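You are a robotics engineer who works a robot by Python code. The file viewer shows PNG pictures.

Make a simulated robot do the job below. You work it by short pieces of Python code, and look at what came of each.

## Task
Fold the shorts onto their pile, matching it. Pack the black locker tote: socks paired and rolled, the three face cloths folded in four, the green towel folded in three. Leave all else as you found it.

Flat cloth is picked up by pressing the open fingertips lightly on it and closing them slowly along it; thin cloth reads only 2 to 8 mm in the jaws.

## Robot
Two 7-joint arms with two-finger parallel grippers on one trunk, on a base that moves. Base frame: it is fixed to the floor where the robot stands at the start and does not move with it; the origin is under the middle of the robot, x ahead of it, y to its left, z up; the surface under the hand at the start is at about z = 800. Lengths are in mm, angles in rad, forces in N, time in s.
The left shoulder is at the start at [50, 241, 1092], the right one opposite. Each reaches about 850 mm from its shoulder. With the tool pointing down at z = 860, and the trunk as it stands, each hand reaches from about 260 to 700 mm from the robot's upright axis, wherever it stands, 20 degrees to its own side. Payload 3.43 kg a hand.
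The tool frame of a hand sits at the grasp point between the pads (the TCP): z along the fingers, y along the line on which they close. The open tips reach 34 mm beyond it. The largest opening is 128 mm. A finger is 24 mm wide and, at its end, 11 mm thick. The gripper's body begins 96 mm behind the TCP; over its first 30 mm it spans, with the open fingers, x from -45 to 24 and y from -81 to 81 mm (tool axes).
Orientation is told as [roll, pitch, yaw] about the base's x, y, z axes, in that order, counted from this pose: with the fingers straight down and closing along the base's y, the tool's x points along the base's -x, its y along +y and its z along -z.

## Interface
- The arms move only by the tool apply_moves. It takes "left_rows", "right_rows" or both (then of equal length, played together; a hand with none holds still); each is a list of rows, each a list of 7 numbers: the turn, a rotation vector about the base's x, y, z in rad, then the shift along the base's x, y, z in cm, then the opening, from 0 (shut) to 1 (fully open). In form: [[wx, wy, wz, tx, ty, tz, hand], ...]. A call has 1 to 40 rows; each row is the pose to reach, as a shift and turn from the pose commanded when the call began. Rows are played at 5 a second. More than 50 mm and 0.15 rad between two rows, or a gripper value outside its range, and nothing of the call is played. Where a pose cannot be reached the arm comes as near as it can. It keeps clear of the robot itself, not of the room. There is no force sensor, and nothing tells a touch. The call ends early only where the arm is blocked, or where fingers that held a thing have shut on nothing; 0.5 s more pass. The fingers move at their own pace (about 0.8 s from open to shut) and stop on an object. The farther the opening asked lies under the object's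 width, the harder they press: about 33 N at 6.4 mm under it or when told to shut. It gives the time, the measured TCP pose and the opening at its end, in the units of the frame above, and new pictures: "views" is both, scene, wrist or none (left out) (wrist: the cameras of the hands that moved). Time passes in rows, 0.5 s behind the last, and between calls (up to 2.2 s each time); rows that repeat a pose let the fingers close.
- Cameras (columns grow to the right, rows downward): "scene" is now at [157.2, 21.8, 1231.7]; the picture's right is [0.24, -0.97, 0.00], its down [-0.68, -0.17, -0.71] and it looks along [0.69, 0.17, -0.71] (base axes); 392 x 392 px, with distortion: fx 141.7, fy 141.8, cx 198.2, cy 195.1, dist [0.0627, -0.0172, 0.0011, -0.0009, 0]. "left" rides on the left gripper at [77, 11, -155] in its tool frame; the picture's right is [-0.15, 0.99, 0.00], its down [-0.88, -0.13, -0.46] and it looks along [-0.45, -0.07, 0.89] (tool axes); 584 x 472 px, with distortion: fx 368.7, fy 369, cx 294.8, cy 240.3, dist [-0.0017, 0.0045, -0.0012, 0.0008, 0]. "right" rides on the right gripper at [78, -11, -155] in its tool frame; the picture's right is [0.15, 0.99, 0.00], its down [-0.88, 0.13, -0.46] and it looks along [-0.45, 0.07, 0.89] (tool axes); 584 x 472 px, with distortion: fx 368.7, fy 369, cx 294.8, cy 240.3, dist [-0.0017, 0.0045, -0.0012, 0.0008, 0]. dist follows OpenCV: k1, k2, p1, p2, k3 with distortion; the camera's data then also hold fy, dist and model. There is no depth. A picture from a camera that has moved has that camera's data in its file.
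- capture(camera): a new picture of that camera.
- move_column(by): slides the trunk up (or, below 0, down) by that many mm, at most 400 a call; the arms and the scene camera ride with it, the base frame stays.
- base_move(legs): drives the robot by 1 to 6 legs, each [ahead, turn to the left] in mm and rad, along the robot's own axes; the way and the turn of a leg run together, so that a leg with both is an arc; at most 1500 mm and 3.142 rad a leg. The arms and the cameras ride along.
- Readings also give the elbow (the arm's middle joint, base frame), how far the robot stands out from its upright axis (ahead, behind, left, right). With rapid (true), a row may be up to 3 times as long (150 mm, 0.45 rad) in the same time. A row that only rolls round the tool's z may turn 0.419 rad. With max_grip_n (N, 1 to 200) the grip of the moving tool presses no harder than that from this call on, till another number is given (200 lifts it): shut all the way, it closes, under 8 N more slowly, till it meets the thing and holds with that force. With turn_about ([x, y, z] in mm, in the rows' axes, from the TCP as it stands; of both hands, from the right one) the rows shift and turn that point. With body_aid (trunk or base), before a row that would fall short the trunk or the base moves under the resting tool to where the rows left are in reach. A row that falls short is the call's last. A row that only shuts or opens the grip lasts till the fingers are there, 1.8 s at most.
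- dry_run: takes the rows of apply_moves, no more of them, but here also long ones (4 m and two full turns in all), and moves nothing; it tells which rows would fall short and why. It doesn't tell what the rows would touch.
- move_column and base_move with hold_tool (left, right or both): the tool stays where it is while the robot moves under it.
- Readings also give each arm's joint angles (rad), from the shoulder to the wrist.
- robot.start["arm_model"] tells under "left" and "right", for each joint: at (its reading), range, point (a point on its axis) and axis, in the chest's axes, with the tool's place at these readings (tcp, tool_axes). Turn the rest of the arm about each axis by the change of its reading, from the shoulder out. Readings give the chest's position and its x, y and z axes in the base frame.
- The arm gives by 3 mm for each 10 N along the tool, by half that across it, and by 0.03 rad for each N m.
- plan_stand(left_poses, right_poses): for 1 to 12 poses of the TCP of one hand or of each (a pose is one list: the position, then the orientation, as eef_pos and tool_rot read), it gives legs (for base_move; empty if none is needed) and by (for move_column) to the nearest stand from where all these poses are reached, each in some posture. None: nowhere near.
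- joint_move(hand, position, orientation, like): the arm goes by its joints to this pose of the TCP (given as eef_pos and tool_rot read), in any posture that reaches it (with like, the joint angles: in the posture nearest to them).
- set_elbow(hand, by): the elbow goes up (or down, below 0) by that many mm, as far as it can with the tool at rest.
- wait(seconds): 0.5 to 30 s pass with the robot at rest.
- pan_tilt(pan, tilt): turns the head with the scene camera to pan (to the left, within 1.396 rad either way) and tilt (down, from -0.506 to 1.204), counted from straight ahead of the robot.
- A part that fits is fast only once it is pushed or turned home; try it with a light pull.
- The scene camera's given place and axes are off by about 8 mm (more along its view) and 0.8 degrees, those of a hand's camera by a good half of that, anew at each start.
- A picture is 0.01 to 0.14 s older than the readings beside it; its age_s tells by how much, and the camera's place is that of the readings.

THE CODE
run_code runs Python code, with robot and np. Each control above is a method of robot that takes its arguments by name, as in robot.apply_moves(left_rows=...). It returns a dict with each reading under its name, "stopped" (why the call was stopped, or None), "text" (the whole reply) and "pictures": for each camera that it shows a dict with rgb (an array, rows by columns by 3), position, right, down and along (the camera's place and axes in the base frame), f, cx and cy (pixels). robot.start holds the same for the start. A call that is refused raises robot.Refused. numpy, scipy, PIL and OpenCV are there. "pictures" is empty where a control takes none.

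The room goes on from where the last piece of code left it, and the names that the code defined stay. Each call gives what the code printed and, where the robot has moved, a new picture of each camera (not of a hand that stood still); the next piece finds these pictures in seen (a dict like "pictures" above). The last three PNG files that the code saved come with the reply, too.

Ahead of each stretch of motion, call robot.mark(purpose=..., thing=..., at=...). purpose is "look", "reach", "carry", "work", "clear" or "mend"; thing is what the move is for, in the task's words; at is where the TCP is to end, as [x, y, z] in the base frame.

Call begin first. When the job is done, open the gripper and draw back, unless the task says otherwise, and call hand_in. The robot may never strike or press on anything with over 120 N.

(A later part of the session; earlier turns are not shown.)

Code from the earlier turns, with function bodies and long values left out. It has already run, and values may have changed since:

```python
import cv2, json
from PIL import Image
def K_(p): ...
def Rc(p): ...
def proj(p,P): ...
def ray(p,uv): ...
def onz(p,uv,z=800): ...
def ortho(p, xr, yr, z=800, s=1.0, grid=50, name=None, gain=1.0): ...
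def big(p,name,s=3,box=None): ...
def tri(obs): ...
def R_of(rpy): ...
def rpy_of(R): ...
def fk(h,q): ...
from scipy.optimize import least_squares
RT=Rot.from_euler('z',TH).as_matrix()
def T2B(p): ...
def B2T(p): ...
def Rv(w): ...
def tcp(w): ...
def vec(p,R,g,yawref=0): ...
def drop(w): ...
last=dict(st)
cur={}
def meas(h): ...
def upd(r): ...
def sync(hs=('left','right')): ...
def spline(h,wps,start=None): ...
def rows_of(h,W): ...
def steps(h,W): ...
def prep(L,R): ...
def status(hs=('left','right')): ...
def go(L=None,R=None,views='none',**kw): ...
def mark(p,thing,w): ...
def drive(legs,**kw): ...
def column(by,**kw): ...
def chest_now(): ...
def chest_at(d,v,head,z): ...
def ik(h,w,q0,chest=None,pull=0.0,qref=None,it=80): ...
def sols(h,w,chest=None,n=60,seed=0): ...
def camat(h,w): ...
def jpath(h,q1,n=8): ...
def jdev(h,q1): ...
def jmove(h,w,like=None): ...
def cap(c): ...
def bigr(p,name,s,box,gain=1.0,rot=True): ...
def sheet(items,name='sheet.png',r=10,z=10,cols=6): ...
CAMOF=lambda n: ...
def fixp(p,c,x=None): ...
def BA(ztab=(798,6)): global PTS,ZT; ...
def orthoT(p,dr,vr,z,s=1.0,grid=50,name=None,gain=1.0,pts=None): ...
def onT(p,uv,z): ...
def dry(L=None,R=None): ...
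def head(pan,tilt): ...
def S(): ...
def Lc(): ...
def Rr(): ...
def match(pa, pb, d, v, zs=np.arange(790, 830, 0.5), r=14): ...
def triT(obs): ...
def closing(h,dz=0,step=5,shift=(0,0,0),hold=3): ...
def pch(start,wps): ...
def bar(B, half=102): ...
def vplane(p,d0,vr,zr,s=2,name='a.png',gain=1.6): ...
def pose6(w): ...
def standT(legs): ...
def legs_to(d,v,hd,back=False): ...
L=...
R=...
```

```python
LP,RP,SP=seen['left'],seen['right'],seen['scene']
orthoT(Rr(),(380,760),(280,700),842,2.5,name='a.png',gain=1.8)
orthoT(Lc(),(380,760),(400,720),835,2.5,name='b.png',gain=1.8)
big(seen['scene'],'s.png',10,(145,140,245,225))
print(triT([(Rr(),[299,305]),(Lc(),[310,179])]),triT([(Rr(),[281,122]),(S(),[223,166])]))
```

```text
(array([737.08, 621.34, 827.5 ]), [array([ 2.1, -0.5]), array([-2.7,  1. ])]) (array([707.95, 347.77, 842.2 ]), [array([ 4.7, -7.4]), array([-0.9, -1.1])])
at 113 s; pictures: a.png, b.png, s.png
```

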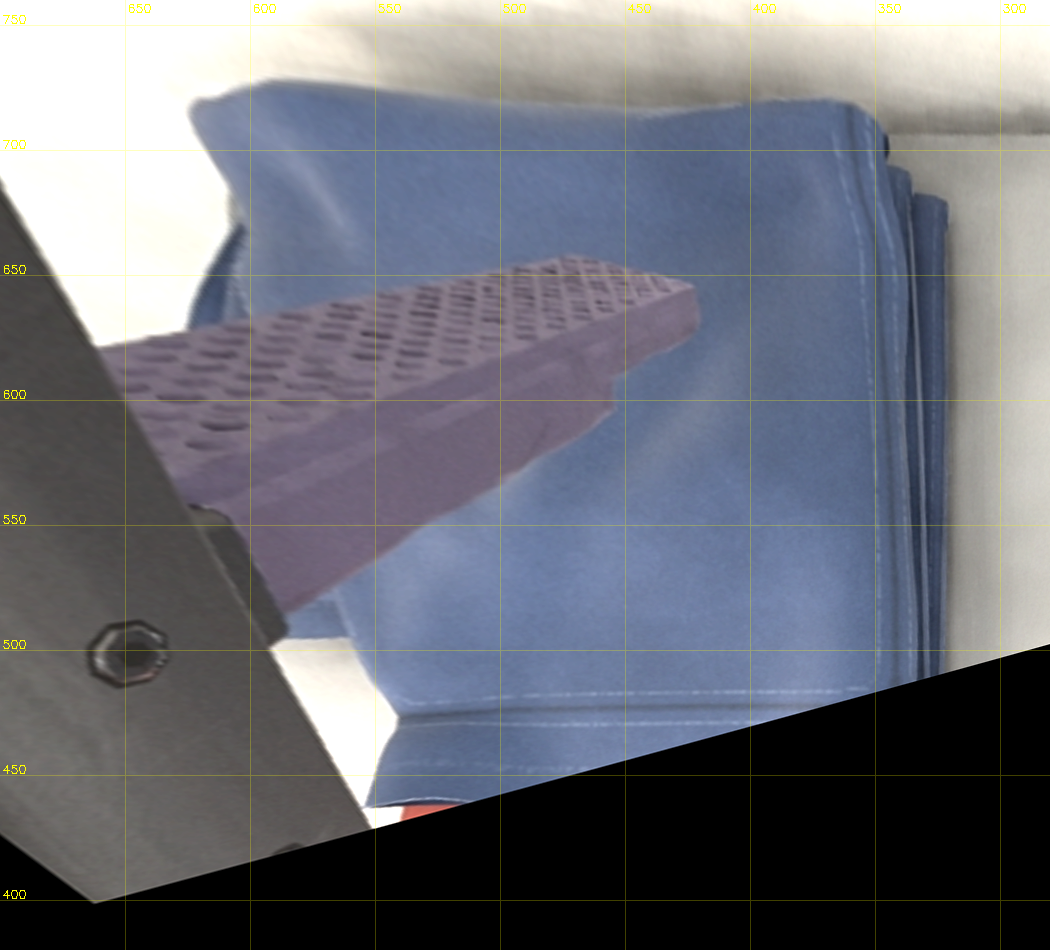

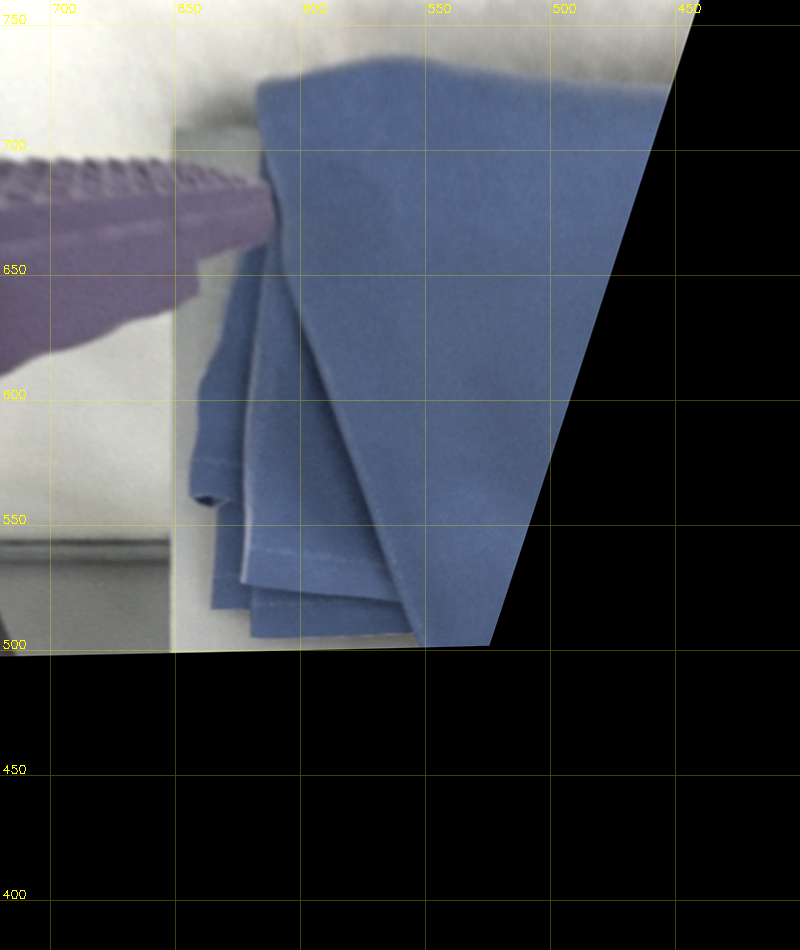

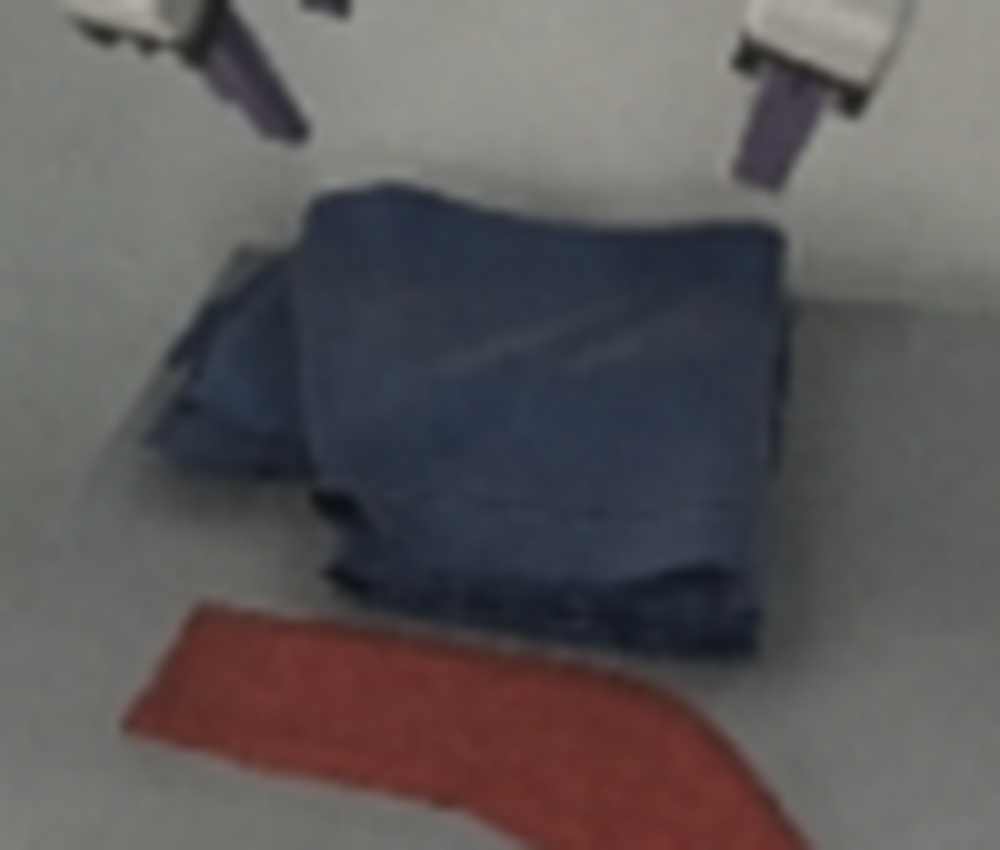

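```python
import re
def robT(x,y):
    c=B2T(last['chest position'])[:2]; a=standT([])[1]
    return c+np.array([[np.cos(a),-np.sin(a)],[np.sin(a),np.cos(a)]])@[x,y]
def hpose(p,psi,el,roll,g):
    # fingers point along heading psi, el rad above level; roll about them
    l=np.pi/2+el
    return np.array([*p,l*np.cos(psi),l*np.sin(psi),psi+roll,g])
def rolltest(h,w0,sgn,n=26):
    W=[w0]+[w0+np.array([0,0,0,0,0,sgn*0.4*i,0]) for i in range(1,n)]
    t=robot.dry_run(**{h+'_rows':rows_of(h,W)})['text']
    m=re.search(r'row (\d+)',t)
    return (round((int(m.group(1))-2)*0.4,1) if m else 'all'),re.sub(r'.*?\(row \d+: ','',t)[:50]
hd=standT([])[1]
for (x,y,z,psi,el) in ((460,0,1100,-1.1,0),(560,30,1100,-0.9,0),(650,70,1100,-0.8,0),(750,241,1100,0,0),(650,200,1150,-0.3,0.4),(600,100,1000,-0.6,-0.4),(800,150,1050,-0.2,-0.1)):
    w=hpose([*robT(x,y),z],psi+hd,el,1.57,50)
    try: print((x,y,z,psi,el),rolltest('left',w,1),rolltest('left',w,-1))
    except Exception as e: print(e)
```

```text
(460, 0, 1100, -1.1, 0) (1.6, "the arm would meet the robot's body; short by 0.0 ") (2.8, 'joint 4 at its end (1 is at the shoulder); short b')
(560, 30, 1100, -0.9, 0) (2.0, "the arm would meet the robot's body; short by 0.0 ") (2.8, 'joint 6, 7 at its end (1 is at the shoulder); shor')
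(650, 70, 1100, -0.8, 0) (2.0, "the arm would meet the robot's body; short by 0.0 ") (2.8, 'joint 5, 7 at its end (1 is at the shoulder); shor')
(750, 241, 1100, 0, 0) (1.6, "the arm would meet the robot's body; short by 0.0 ") (3.2, "the arm would meet the robot's body; short by 0.0 ")
(650, 200, 1150, -0.3, 0.4) (2.0, "the arm would meet the robot's body; short by 0.0 ") (3.2, "the arm would meet the robot's body; short by 0.0 ")
(600, 100, 1000, -0.6, -0.4) (2.0, "the arm would meet the robot's body; short by 0.0 ") (2.8, 'joint 6, 7 at its end (1 is at the shoulder); shor')
(800, 150, 1050, -0.2, -0.1) (1.6, "the arm would meet the robot's body; short by 0.0 ") (3.2, "the arm would meet the robot's body; short by 0.0 ")
at 113 s; pictures: scene
```

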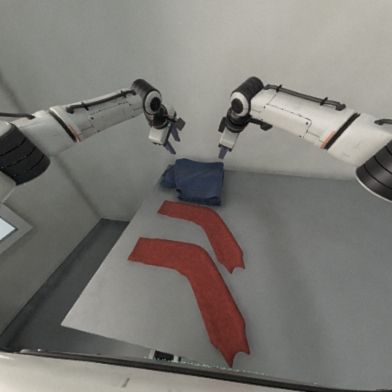

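```python
orthoT(S(),(-30,480),(200,700),801,2,name='a.png',gain=1.3)
mark('reach','the socks',np.array([385,540,805,0,0,0,0]))
r=drive([[-125,0]])
L=spline('left',[(13,[378,538,865,0.15,0,0,55])])
R=spline('right',[(13,[222,303,865,0,0,2.16,55])])
if dry(L,R): r=go(L,R)
```

```text
left meas [486.42 557.42 975.54   0.7   -0.01   1.4   51.1 ] err [0. 0. 0.] q [1.733, 0.372, -1.559, 0.97, 1.295, -1.105, 1.976]
right meas [476.33 337.59 975.83   0.65   0.15   1.35  51.1 ] err [0. 0. 0.] q [1.733, 0.169, -1.525, 0.956, 1.241, -1.196, -0.417]
t 114.6 base [-267.21  326.02 1089.2 ] head 0.087
{'left': (16.0, 0.173), 'right': (29.6, 0.121)} 13 every row is in reach
at 115 s; pictures: scene, right, left, a.png
```

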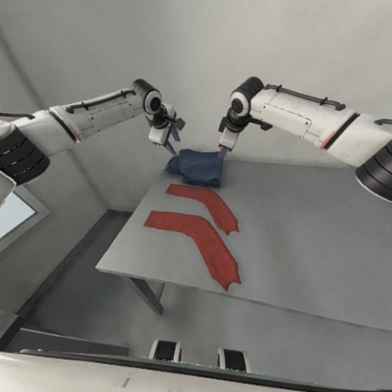

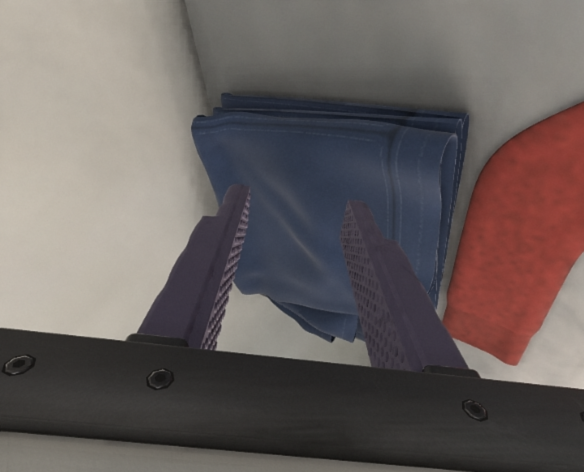

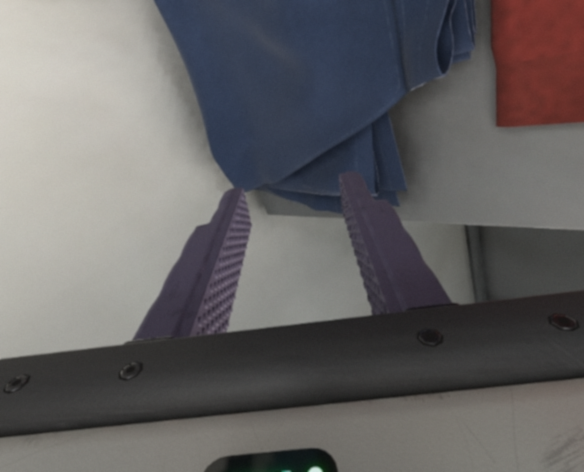

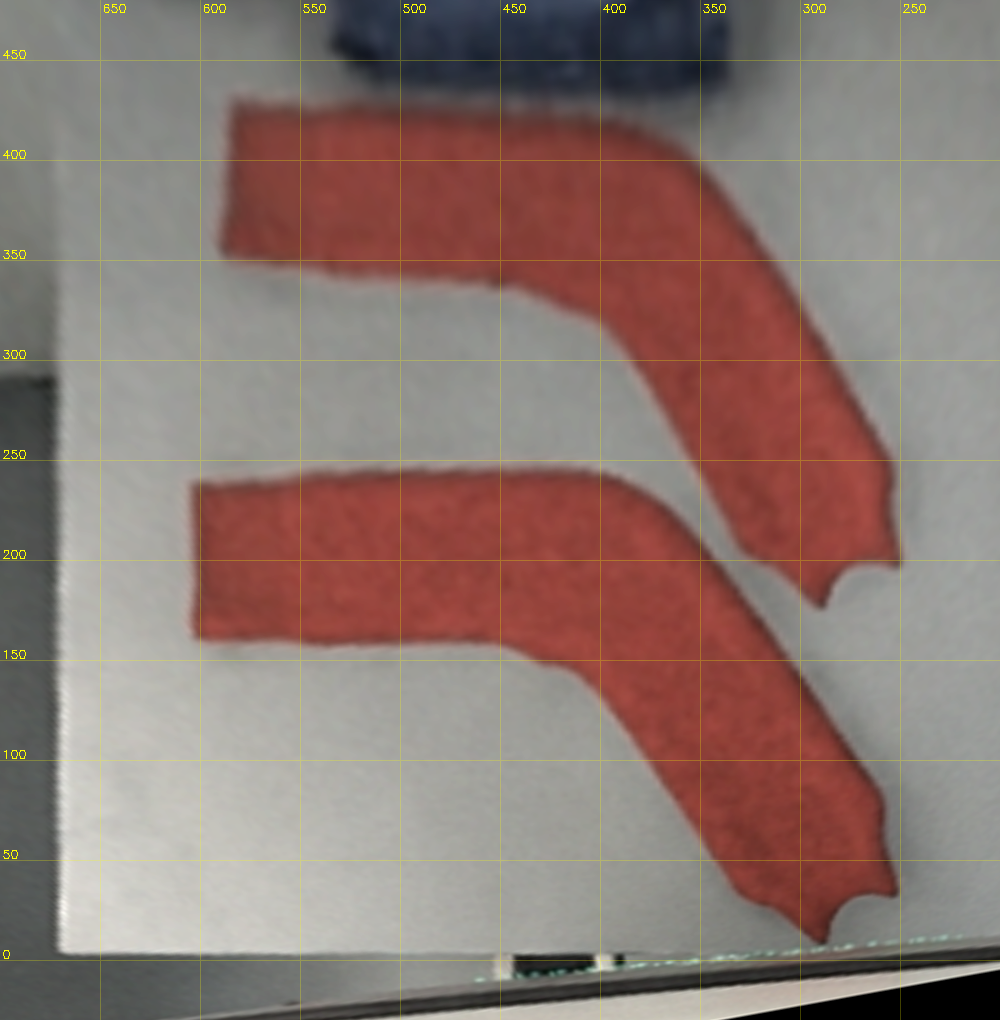

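```python
L=spline('left',[(15,[388,543,860,0.2,0,-0.03,55]),(20,[389,543,801.5,0.2,0,-0.07,52])])
R=spline('right',[(15,[234,297,860,0.02,0,2.06,55]),(20,[232,295,799,0,0,2.08,52])])
if dry(L,R):
    mark('reach','the socks',L[-1]); r=go(L,R)
```

```text
{'left': (15.3, 0.148), 'right': (23.8, 0.094)} 20 every row is in reach
left meas [388.54 543.02 803.77   0.2   -0.    -0.07  51.1 ] err [-0.46  0.02  2.27] q [1.559, 0.271, -1.635, 0.82, 1.52, -1.335, 0.408]
right meas [232.05 295.34 801.7    0.     0.     2.08  51.1 ] err [0.05 0.34 2.7 ] q [1.552, 0.372, -1.6, 1.489, 1.555, -1.529, -0.876]
t 119.2 base [-268.22  326.   1089.5 ] head 0.087
at 119 s; pictures: scene, right, left
```

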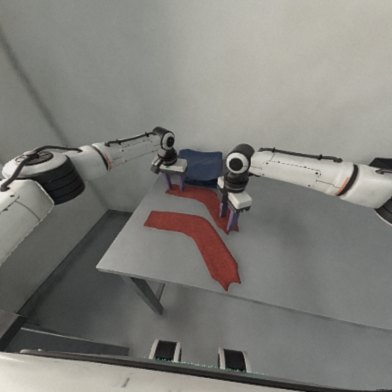

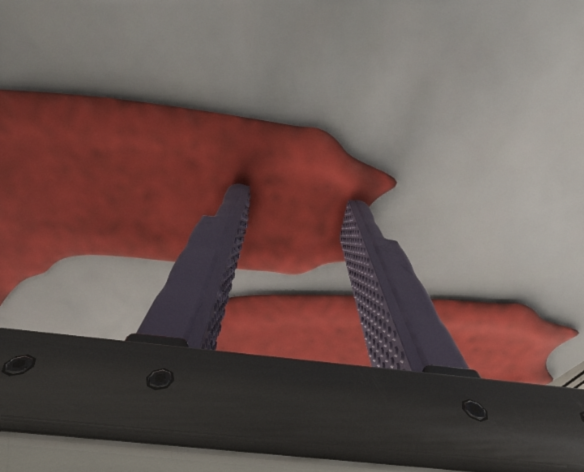

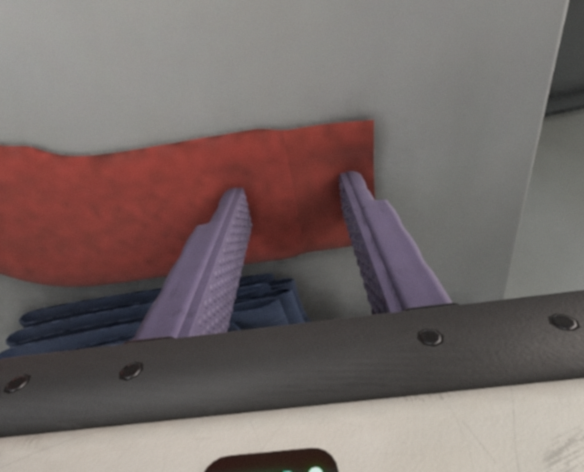

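```python
r=go(closing('left',0.3,step=6,shift=(-1.3,-19,0)),closing('right',0.6,step=6,shift=(16.5,9.3,0)))
```

```text
left meas [387.58 524.46 803.79   0.2    0.    -0.07   5.  ] err [-0.12  0.46  1.99] q [1.557, 0.237, -1.632, 0.822, 1.508, -1.339, 0.443]
right meas [247.54 304.41 801.8   -0.     0.     2.08   3.4 ] err [-0.96  0.11  2.2 ] q [1.548, 0.319, -1.593, 1.384, 1.56, -1.536, -0.929]
t 121.3 base [-268.32  326.01 1089.4 ] head 0.086
at 121 s; pictures: scene, right, left
```

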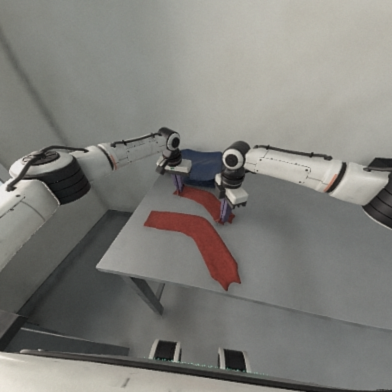

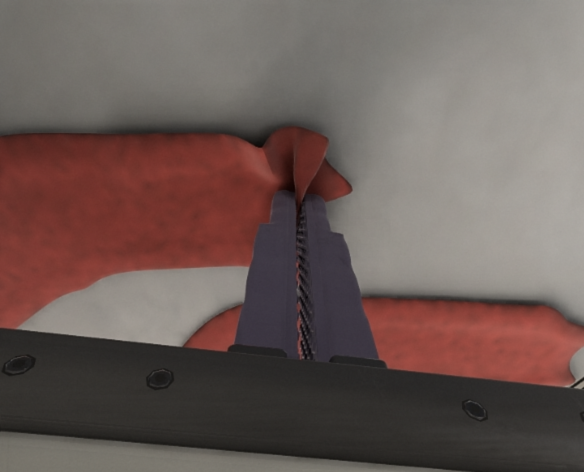

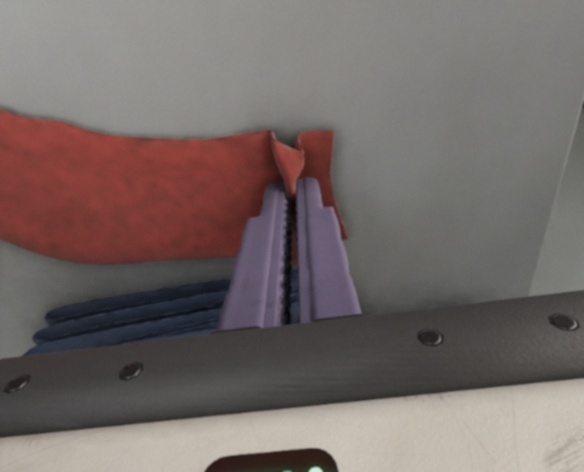

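```python
L=spline('left',[(6,[345,505,900,0.15,0,-0.04,0]),(9,[283,500,905,0.1,0,0.0,0]),(17,[201,541,809,0.05,0,0.01,0])])
R=spline('right',[(6,[213,281,900,0,0,2.11,0]),(9,[160,270,905,0,0,2.15,0]),(17,[79.5,310.5,808,0,0,2.16,0])])
if dry(L,R):
    mark('carry','the socks',L[-1]); r=go(L,R)
```

```text
{'left': (25.1, 0.026), 'right': (25.4, 0.017)} 17 every row is in reach
left meas [200.7  541.41 808.74   0.05   0.     0.01   5.  ] err [-0.3   0.41 -0.26] q [1.597, 0.689, -1.637, 1.724, 1.545, -1.491, 0.962]
right meas [ 79.87 310.33 807.9   -0.     0.     2.16   3.4 ] err [ 0.37 -0.17 -0.1 ] q [1.562, 0.41, -1.597, 2.039, 1.55, -1.546, -0.442]
t 125.8 base [-267.52  325.94 1088.6 ] head 0.086
at 126 s; pictures: scene, right, left
```

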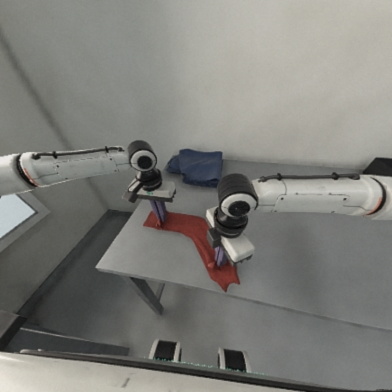

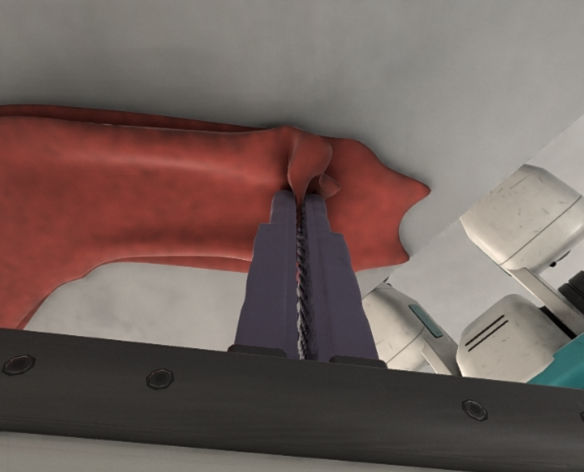

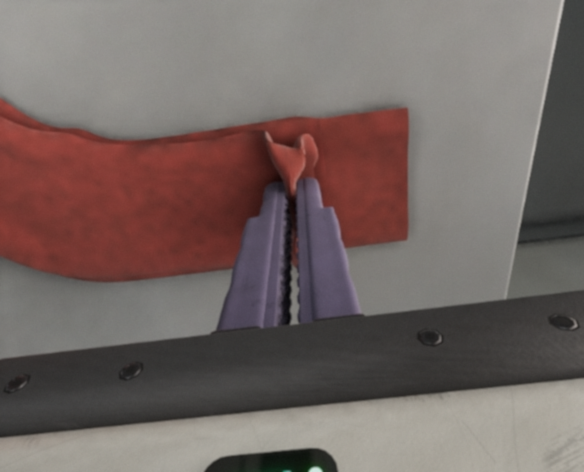

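```python
def opening(h,g,shift=(0,0,0),n=5,dz=0):
    w0=cur[h].copy(); W=[]
    for i in range(1,n+1):
        w=w0.copy(); w[6]=max(14,g*i/n); w[2]+=dz; w[:3]+=np.array(shift)*i/n; W.append(w)
    return np.array(W)
L=opening('left',58,(0,21,0),6,-2); R=opening('right',54,(-18,-12.5,0),6,-1.5)
R=np.vstack([R,spline('right',[(5,[70,280,870,0,0,2.16,70])],R[-1])])
if dry(L,R): r=go(L,R)
```

```text
{'left': (4.0, 0.0), 'right': (19.7, 0.0)} 11 every row is in reach
left meas [200.52 561.91 806.44   0.05  -0.     0.01  58.  ] err [-0.48 -0.09 -0.56] q [1.604, 0.738, -1.658, 1.728, 1.548, -1.473, 0.915]
right meas [ 70.51 280.16 869.5   -0.    -0.     2.16  68.5 ] err [ 0.51  0.16 -0.5 ] q [1.67, 0.508, -1.497, 2.124, 1.71, -1.63, -0.45]
t 128.6 base [-267.51  326.04 1089.8 ] head 0.086
at 129 s; pictures: scene, right, left
```

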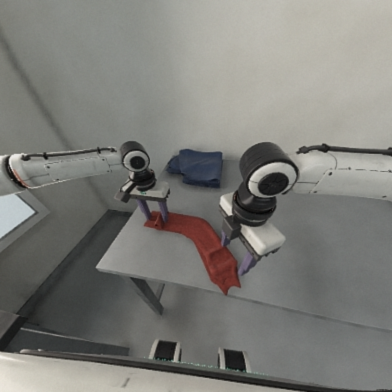

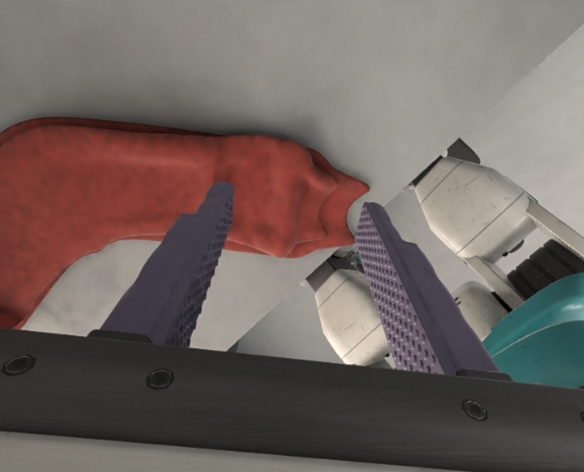

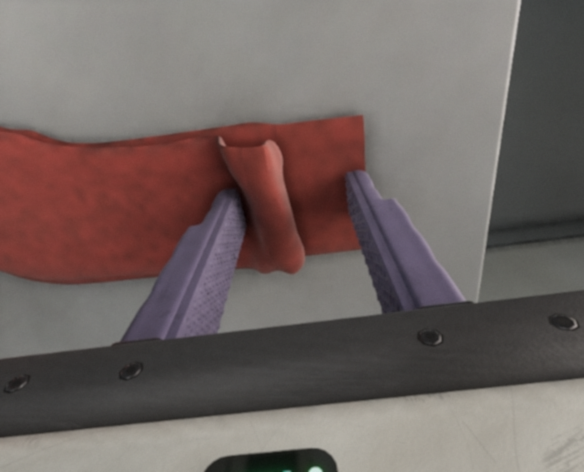

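```python
L=spline('left',[(2,[201,561,801.2,0.03,-0.05,0.01,58])])
r=go(L)
r=go(closing('left',0,step=6,shift=(0,-20,0.8)))
```

```text
left meas [200.93 561.41 803.85   0.03  -0.04   0.01  58.3 ] err [-0.07  0.41  2.65] q [1.585, 0.752, -1.642, 1.703, 1.58, -1.456, 0.874]
t 129.3 base [-267.92  325.98 1089.9 ] head 0.087
left meas [200.78 541.9  803.96   0.03  -0.05   0.01   6.8 ] err [-0.22  0.9   1.96] q [1.581, 0.712, -1.635, 1.707, 1.574, -1.454, 0.92]
t 131.6 base [-267.72  325.96 1089.8 ] head 0.087
at 132 s; pictures: scene, left
```

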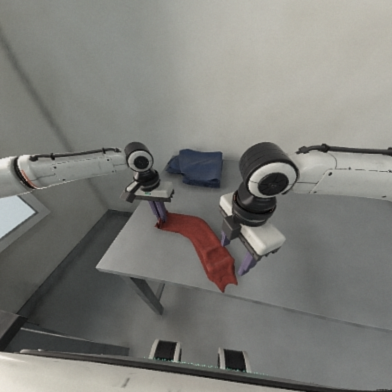

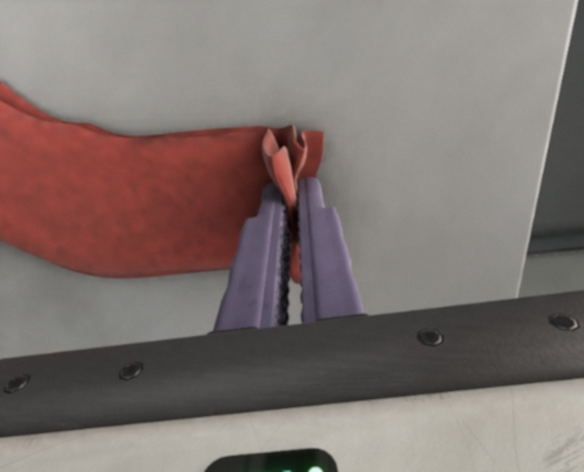

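```python
def fkT(h,q,ch=None,g=0,yawref=0):
    c,C=ch or chest_now(); p,R,pts,_=fk(h,q); return vec(c+C@p,C@R,g,yawref)
def desc(h,q,ch=None):
    c,C=ch or chest_now(); p,R,pts,_=fk(h,q); tip=p+34*R[:,2]
    print(np.array(q),'tip rob',(tip+[0,0,c[2]]).round(0),'T',B2T(c+C@tip).round(0),'z',R[:,2].round(2),'y',R[:,1].round(2),'x',R[:,0].round(2),'elb',(pts[3]+[0,0,c[2]]).round(0))
def ikq(h,tip,dirn,q567,q0,ch):
    c,C=ch
    def f(x):
        p,R,pts,_=fk(h,np.r_[x,q567]); t=B2T(c+C@(p+34*R[:,2])); z=RT.T@C@R[:,2]
        return np.r_[t-tip,(z-dirn)*150]
    s=least_squares(f,q0); return np.r_[s.x,q567]
c,C=chest_now(); CH=(c+[0,0,130],C)
def dvec(psi,el): return np.array([np.cos(psi)*np.cos(el),np.sin(psi)*np.cos(el),np.sin(el)])
for el in (-0.1,-0.3,-0.5):
  for q6 in (0.2,-0.2):
    q=ikq('right',[*robT(540,-10),1000],dvec(1.05,el),[-2.78,q6,-2.92],[1.3,.8,-1.5,1.8],CH); desc('right',q,CH)
```

```text
[ 0.65  0.83 -1.07  1.99 -2.78  0.2  -2.92] tip rob [ 538.   -7. 1002.] T [ 269.  365. 1002.] z [ 0.63  0.77 -0.15] y [-0.76  0.55 -0.36] x [ 0.2  -0.34 -0.92] elb [ 193. -457. 1048.]
[ 0.85  0.87 -1.32  1.79 -2.78 -0.2  -2.92] tip rob [542. -12. 998.] T [273. 360. 998.] z [ 0.5   0.86 -0.05] y [-0.79  0.43 -0.44] x [ 0.36 -0.26 -0.9 ] elb [ 214. -466. 1082.]
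[ 1.18  0.91 -1.56  1.98 -2.78  0.2  -2.92] tip rob [ 540.   -9. 1000.] T [ 271.  363. 1000.] z [ 0.56  0.78 -0.3 ] y [-0.74  0.3  -0.6 ] x [ 0.37 -0.56 -0.74] elb [ 241. -473. 1140.]
[ 1.39  0.88 -1.84  1.79 -2.78 -0.2  -2.92] tip rob [544. -15. 999.] T [276. 358. 999.] z [ 0.41  0.88 -0.25] y [-0.75  0.17 -0.64] x [ 0.52 -0.45 -0.72] elb [ 257. -468. 1177.]
[ 1.77  0.78 -2.12  1.98 -2.78  0.2  -2.92] tip rob [ 540.  -10. 1000.] T [ 271.  363. 1000.] z [ 0.5   0.72 -0.48] y [-0.65 -0.06 -0.76] x [ 0.57 -0.69 -0.44] elb [ 280. -447. 1255.]
[ 1.91  0.69 -2.32  1.79 -2.78 -0.2  -2.92] tip rob [ 546.  -14. 1001.] T [ 277.  359. 1001.] z [ 0.34  0.8  -0.49] y [-0.63 -0.2  -0.75] x [ 0.7  -0.56 -0.44] elb [ 289. -427. 1290.]
at 132 s; pictures: none, as the robot has not moved
```

```python
robot.mark(purpose='work',thing='the socks',at=[round(float(x),1) for x in tcp(cur['left'])+[0,0,125]])
r=column(125)
qA=ikq('right',[*robT(535,-5),1000],dvec(1.05,-0.33),[-2.76,0.2,-2.9],[1.3,.8,-1.5,1.8],chest_now()); desc('right',qA)
print(jdev('right',qA))
def jq(h,q,yawref=None):
    w=fkT(h,q,g=cur[h][6],yawref=cur[h][5] if yawref is None else yawref); return jmove(h,w,q)
r=go(None,[np.r_[cur['right'][:6],72]]) if False else None
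try:
    mark('reach','the socks',fkT('right',qA)); r=jq('right',qA)
except robot.Refused as e: print('refused',e)
```

```text
left meas [200.59 541.21 925.46   0.03  -0.05   0.01   6.8 ] err [0. 0. 0.] q [1.59, 0.709, -1.653, 1.705, 1.581, -1.443, 0.92]
right meas [ 70.69 279.95 994.3   -0.    -0.     2.16  68.5 ] err [0. 0. 0.] q [1.681, 0.51, -1.501, 2.124, 1.719, -1.627, -0.452]
t 133.7 base [-267.41  326.04 1213.  ] head 0.086
[ 1.3   0.9  -1.67  2.   -2.76  0.2  -2.9 ] tip rob [ 535.   -5. 1000.] T [ 266.  367. 1000.] z [ 0.54  0.78 -0.32] y [-0.75  0.26 -0.61] x [ 0.39 -0.57 -0.72] elb [ 249. -473. 1155.]
(241, 0, 722)
right meas [266.66 366.75 999.19   0.62   1.08   1.76  68.5 ] err [ 0.49 -0.13 -0.79] q [1.279, 0.902, -1.651, 1.995, -2.745, 0.202, -2.925]
t 140.1 base [-267.61  326.05 1214.5 ] head 0.087
at 140 s; pictures: scene, right, left
```

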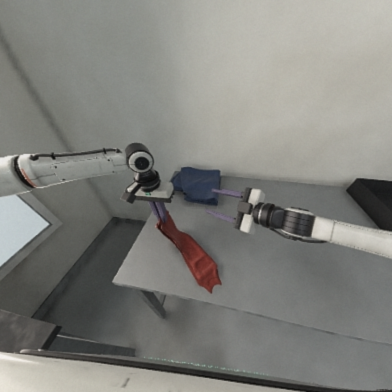

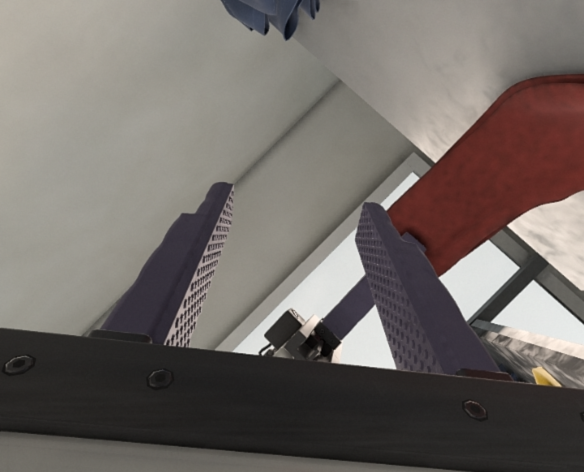

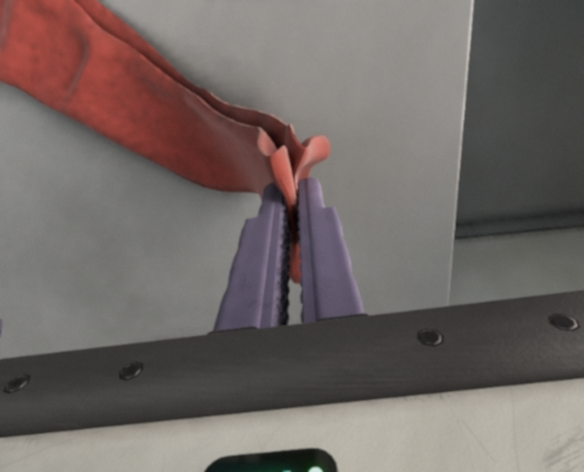

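```python
L=spline('left',[(8,[225,515,1130,0.3,-0.18,0.4,0]),(16,[262,465,1340,0.75,-0.43,0.9,0]),(22,[275,385,1400,0.95,-0.55,1.05,0])])
if dry(L):
    mark('work','the socks',L[-1]); r=go(L); print(meas('right'),last['right_joint angles'])
    RA=cap('right'); Image.fromarray(RA['rgb']).save('a.png')
```

```text
{'left': (33.9, 0.102)} 22 every row is in reach
left meas [ 275.34  384.3  1401.02    0.95   -0.55    1.05    6.5 ] err [ 0.34 -0.7   1.02] q [2.142, 0.574, -1.253, 1.663, 1.503, -1.211, 2.236]
t 144.7 base [-267.43  325.84 1213.4 ] head 0.086
[266.92 366.81 999.39   0.62   1.08   1.75  68.5 ] [1.283, 0.902, -1.653, 1.997, -2.742, 0.204, -2.923]
at 145 s; pictures: scene, left, a.png
```

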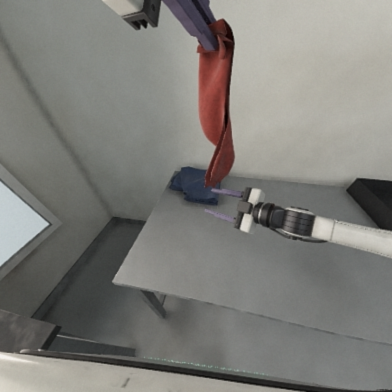

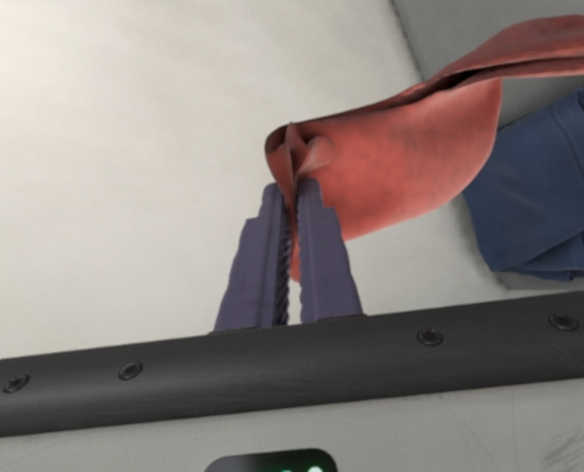

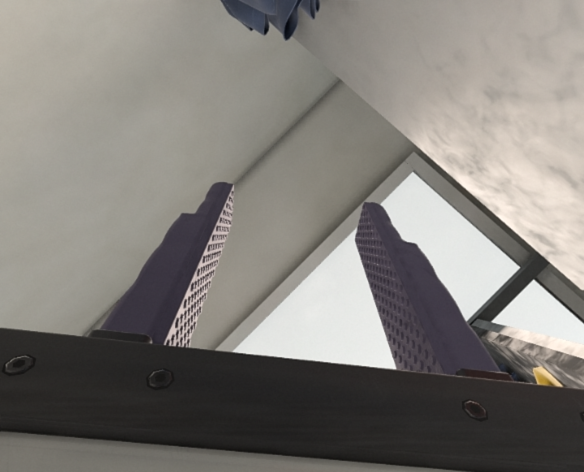

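```python
Sa=cap('scene'); La=cap('left')
big(seen['scene'],'a.png',5,(160,10,300,240)); big(Sa,'b.png',5,(160,10,300,240)); bigr(La,'c.png',3,(230,0,584,300),1.3,False)
```

```text
at 147 s; pictures: a.png, b.png, c.png
```

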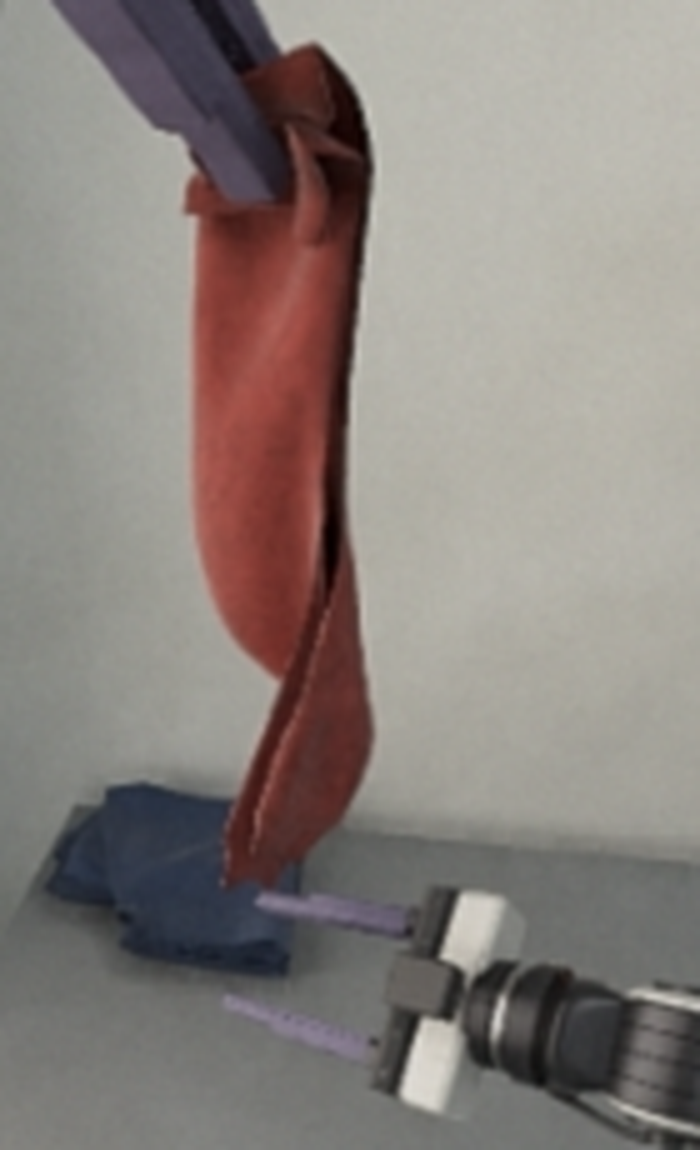

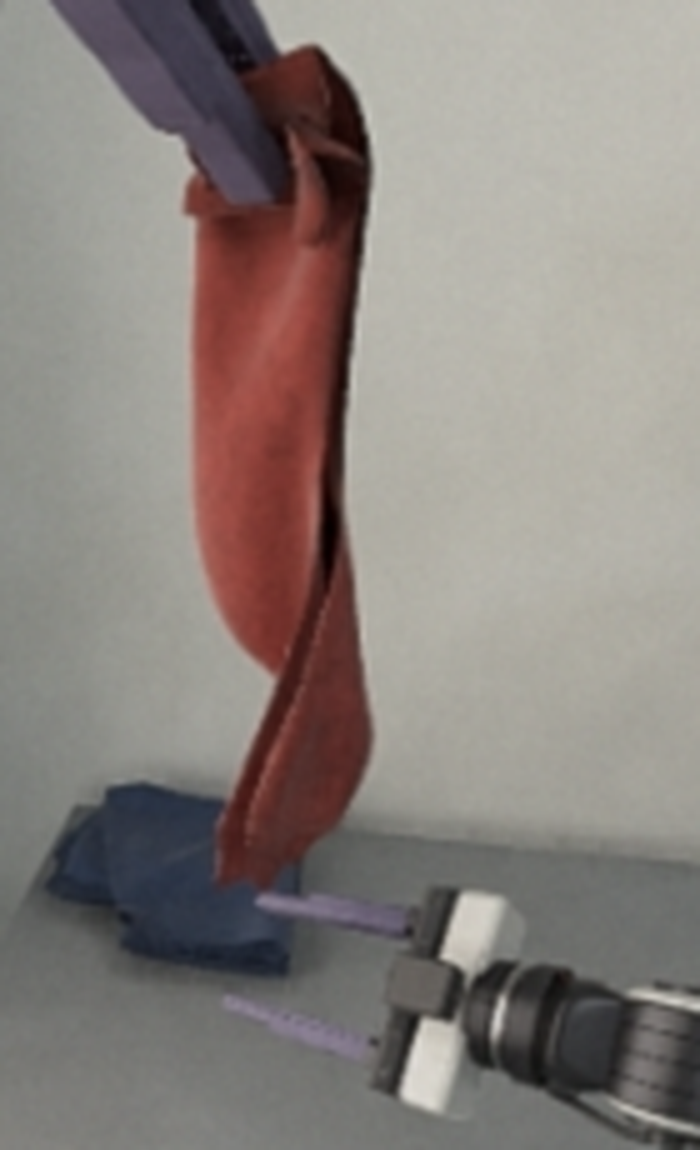

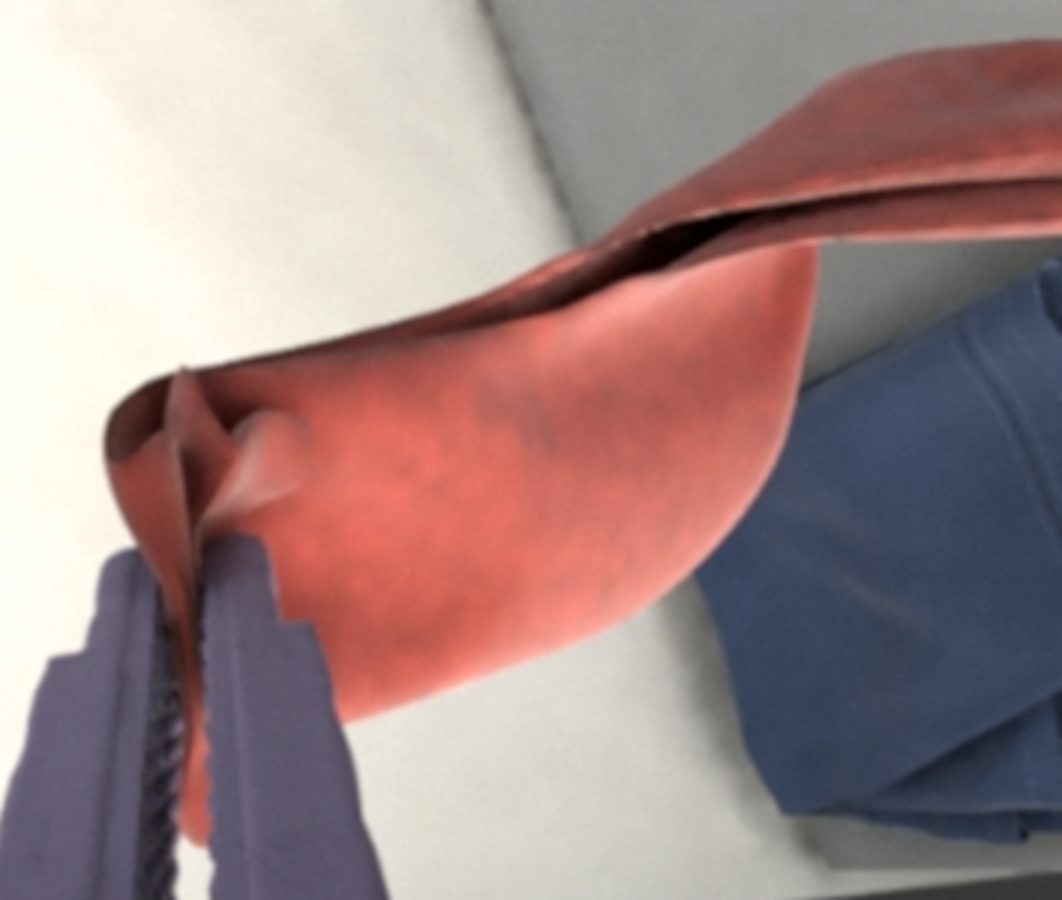

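```python
FS=fixp(Sa,'scene'); FL=fixp(La,'left')
print(B2T(FS['position']),B2T(FL['position']))
for uv in ([205,186.5],[212,186.5],[226,175],[234,157],[209,165]):
    print(uv,[onT(FS,[uv],z)[0].round(0).tolist() for z in (1060,1080,1100,1130)])
print('instep',triT([(FS,[225.5,118]),(FL,[470,76])]))
print('heel/sole cross',triT([(FS,[216,145]),(FL,[502,81])]))
im=cv2.resize(La['rgb'],None,fx=2,fy=2)
for uv,col in (([234,157],(0,255,0)),([209,165],(255,255,0)),([205,186],(0,255,255)),([201,125],(255,0,255))):
    d=ray(FS,uv)[0]
    for t in range(300,600,20):
        X=FS['position']+d*t; u=proj(FL,X)[0]*2; cv2.circle(im,(int(u[0]),int(u[1])),3,col,-1)
        if t%100==0: cv2.putText(im,str(t),(int(u[0])+4,int(u[1])),0,.5,col,1)
Image.fromarray(im).save('a.png')
```

```text
[-117.87  341.92 1370.04] [  87.42  408.87 1476.51]
[205, 186.5] [[265.0, 387.0, 1060.0], [240.0, 384.0, 1080.0], [216.0, 381.0, 1100.0], [179.0, 377.0, 1130.0]]
[212, 186.5] [[269.0, 363.0, 1060.0], [244.0, 362.0, 1080.0], [219.0, 360.0, 1100.0], [182.0, 358.0, 1130.0]]
[226, 175] [[349.0, 318.0, 1060.0], [319.0, 319.0, 1080.0], [288.0, 321.0, 1100.0], [243.0, 323.0, 1130.0]]
[234, 157] [[500.0, 288.0, 1060.0], [460.0, 291.0, 1080.0], [420.0, 295.0, 1100.0], [361.0, 300.0, 1130.0]]
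[209, 165] [[411.0, 391.0, 1060.0], [377.0, 388.0, 1080.0], [343.0, 385.0, 1100.0], [291.0, 380.0, 1130.0]]
instep (array([ 247.56,  347.39, 1278.  ]), [array([-1.2,  0.5]), array([-3. , -3.4])])
heel/sole cross (array([ 277.02,  354.94, 1207.  ]), [array([ 2.8, -1. ]), array([8. , 7.4])])
at 147 s; pictures: a.png
```

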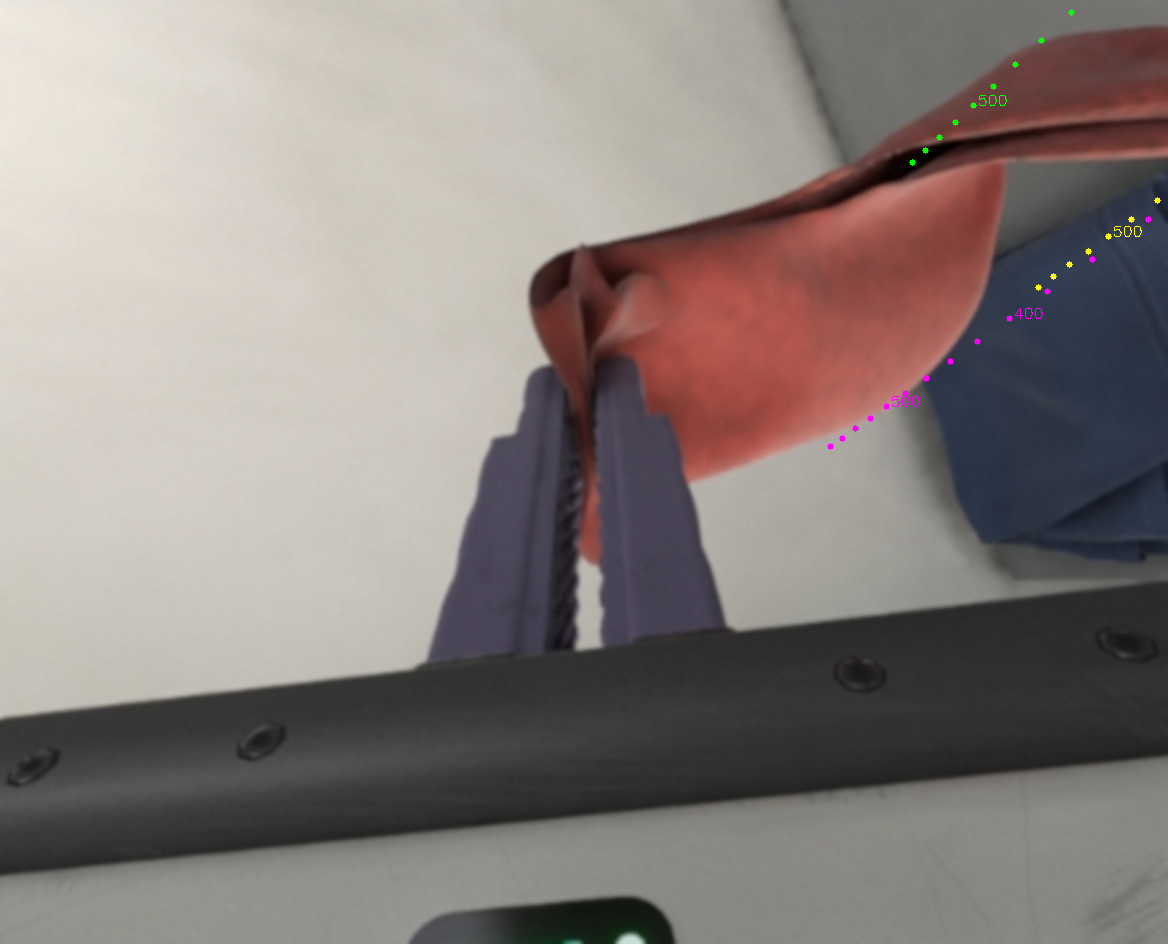

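```python
def lp(p,lean,dirn,yaw,g=0): return np.array([*p,lean*np.cos(dirn),lean*np.sin(dirn),yaw,g])
L=spline('left',[(6,lp([258,366,1402],1.08,0.05,1.62)),(12,lp([246,354,1400],1.05,0.62,2.19))])
sync(['right']); w=cur['right'].copy(); w[6]=112
R=spline('right',[(8,w)])
L2_=spline('left',[(5,lp([246,354,1325],1.05,0.62,2.19))],L[-1])
if dry(np.vstack([L,L2_]),R):
    r=go(L,R)
```

```text
{'left': (22.2, 0.126), 'right': (0.0, 0.0)} 17 left hand would fall short: row 12, 13, 14, 15, 16, 17 (row 12: the arm would meet the robot's body; short by 3.0 mm and 0.052 rad; another posture of the arm reaches the last pose; with body_aid the robot looks for a place from which the rows are in reach)
at 147 s; pictures: scene
```

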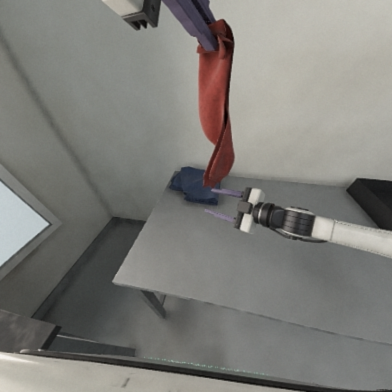

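```python
for lean,dy,sk in ((1.05,1.0,0),(1.25,1.1,0),(0.85,1.1,0),(1.05,1.2,0.3),(0.85,1.3,0.4)):
    L=spline('left',[(12,lp([246,354,1400],lean,-0.52+dy-sk,1.05+dy))])
    L2_=spline('left',[(5,lp([246,354,1320],lean,-0.52+dy-sk,1.05+dy))],L[-1])
    print(lean,dy,sk); dry(np.vstack([L,L2_]))
```

```text
1.05 1.0 0
{'left': (23.7, 0.129)} 17 left hand would fall short: row 13, 14, 15, 16, 17 (row 13: joint 6, 7 at its end (1 is at the shoulder); short by 4.0 mm and 0.0 rad; another posture of the arm reaches the last pose; with body_aid the robot looks for a place from which the rows are in reach)
1.25 1.1 0
{'left': (23.7, 0.146)} 17 left hand would fall short: row 10, 11, 12, 13, 14, 15, 16, 17 (row 10: joint 6, 7 at its end (1 is at the shoulder); short by 4.0 mm and 0.07 rad; another posture of the arm reaches the last pose; with body_aid the robot looks for a place from which the rows are in reach)
0.85 1.1 0
{'left': (23.7, 0.145)} 17 left hand would fall short: row 13, 15, 16, 17 (row 13: the arm would meet the robot's body; short by 8.0 mm and 0.035 rad; another posture of the arm reaches the last pose; with body_aid the robot looks for a place from which the rows are in reach)
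1.05 1.2 0.3
{'left': (23.7, 0.138)} 17 left hand would fall short: row 9, 10, 11, 12, 13, 14, 15, 16, 17 (row 9: joint 6, 7 at its end (1 is at the shoulder); short by 4.0 mm and 0.052 rad; another posture of the arm reaches the last pose; with body_aid the robot looks for a place from which the rows are in reach)
0.85 1.3 0.4
{'left': (23.7, 0.153)} 17 left hand would fall short: row 9, 10, 11, 12, 13, 14, 15, 16, 17 (row 9: joint 6, 7 at its end (1 is at the shoulder); short by 4.0 mm and 0.07 rad; another posture of the arm reaches the last pose; with body_aid the robot looks for a place from which the rows are in reach)
at 147 s; pictures: scene
```

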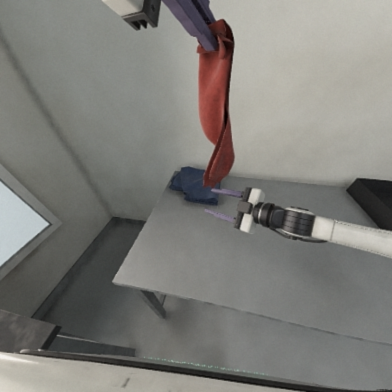

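```python
for dy in (0.9,0.8,0.7):
    L=spline('left',[(10,lp([250,356,1385],1.0,-0.52+dy,1.05+dy))])
    L2_=spline('left',[(5,lp([250,356,1320],1.0,-0.52+dy,1.05+dy))],L[-1])
    if dry(np.vstack([L,L2_]),R): break
else: raise SystemExit
DY=dy
r=go(L,R)
```

```text
{'left': (19.2, 0.139), 'right': (0.0, 0.0)} 15 left hand would fall short: row 13, 14, 15 (row 13: joint 6, 7 at its end (1 is at the shoulder); short by 21.0 mm and 0.0 rad; another posture of the arm reaches the last pose; with body_aid the robot looks for a place from which the rows are in reach)
{'left': (19.2, 0.123), 'right': (0.0, 0.0)} 15 left hand would fall short: row 14, 15 (row 14: joint 6, 7 at its end (1 is at the shoulder); short by 9.0 mm and 0.0 rad; another posture of the arm reaches the last pose; with body_aid the robot looks for a place from which the rows are in reach)
{'left': (19.2, 0.107), 'right': (0.0, 0.0)} 15 every row is in reach
left meas [ 250.47  355.55 1386.04    0.99    0.18    1.74    6.5 ] err [ 0.47 -0.45  1.04] q [2.416, 0.096, -1.475, 1.438, 1.386, -1.702, 2.946]
right meas [266.52 366.56 999.95   0.61   1.08   1.76 110.4 ] err [-0.4  -0.25  0.56] q [1.285, 0.904, -1.655, 1.998, -2.74, 0.204, -2.923]
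t 149.0 base [-267.52  325.94 1213.7 ] head 0.087
at 149 s; pictures: scene, right, left
```

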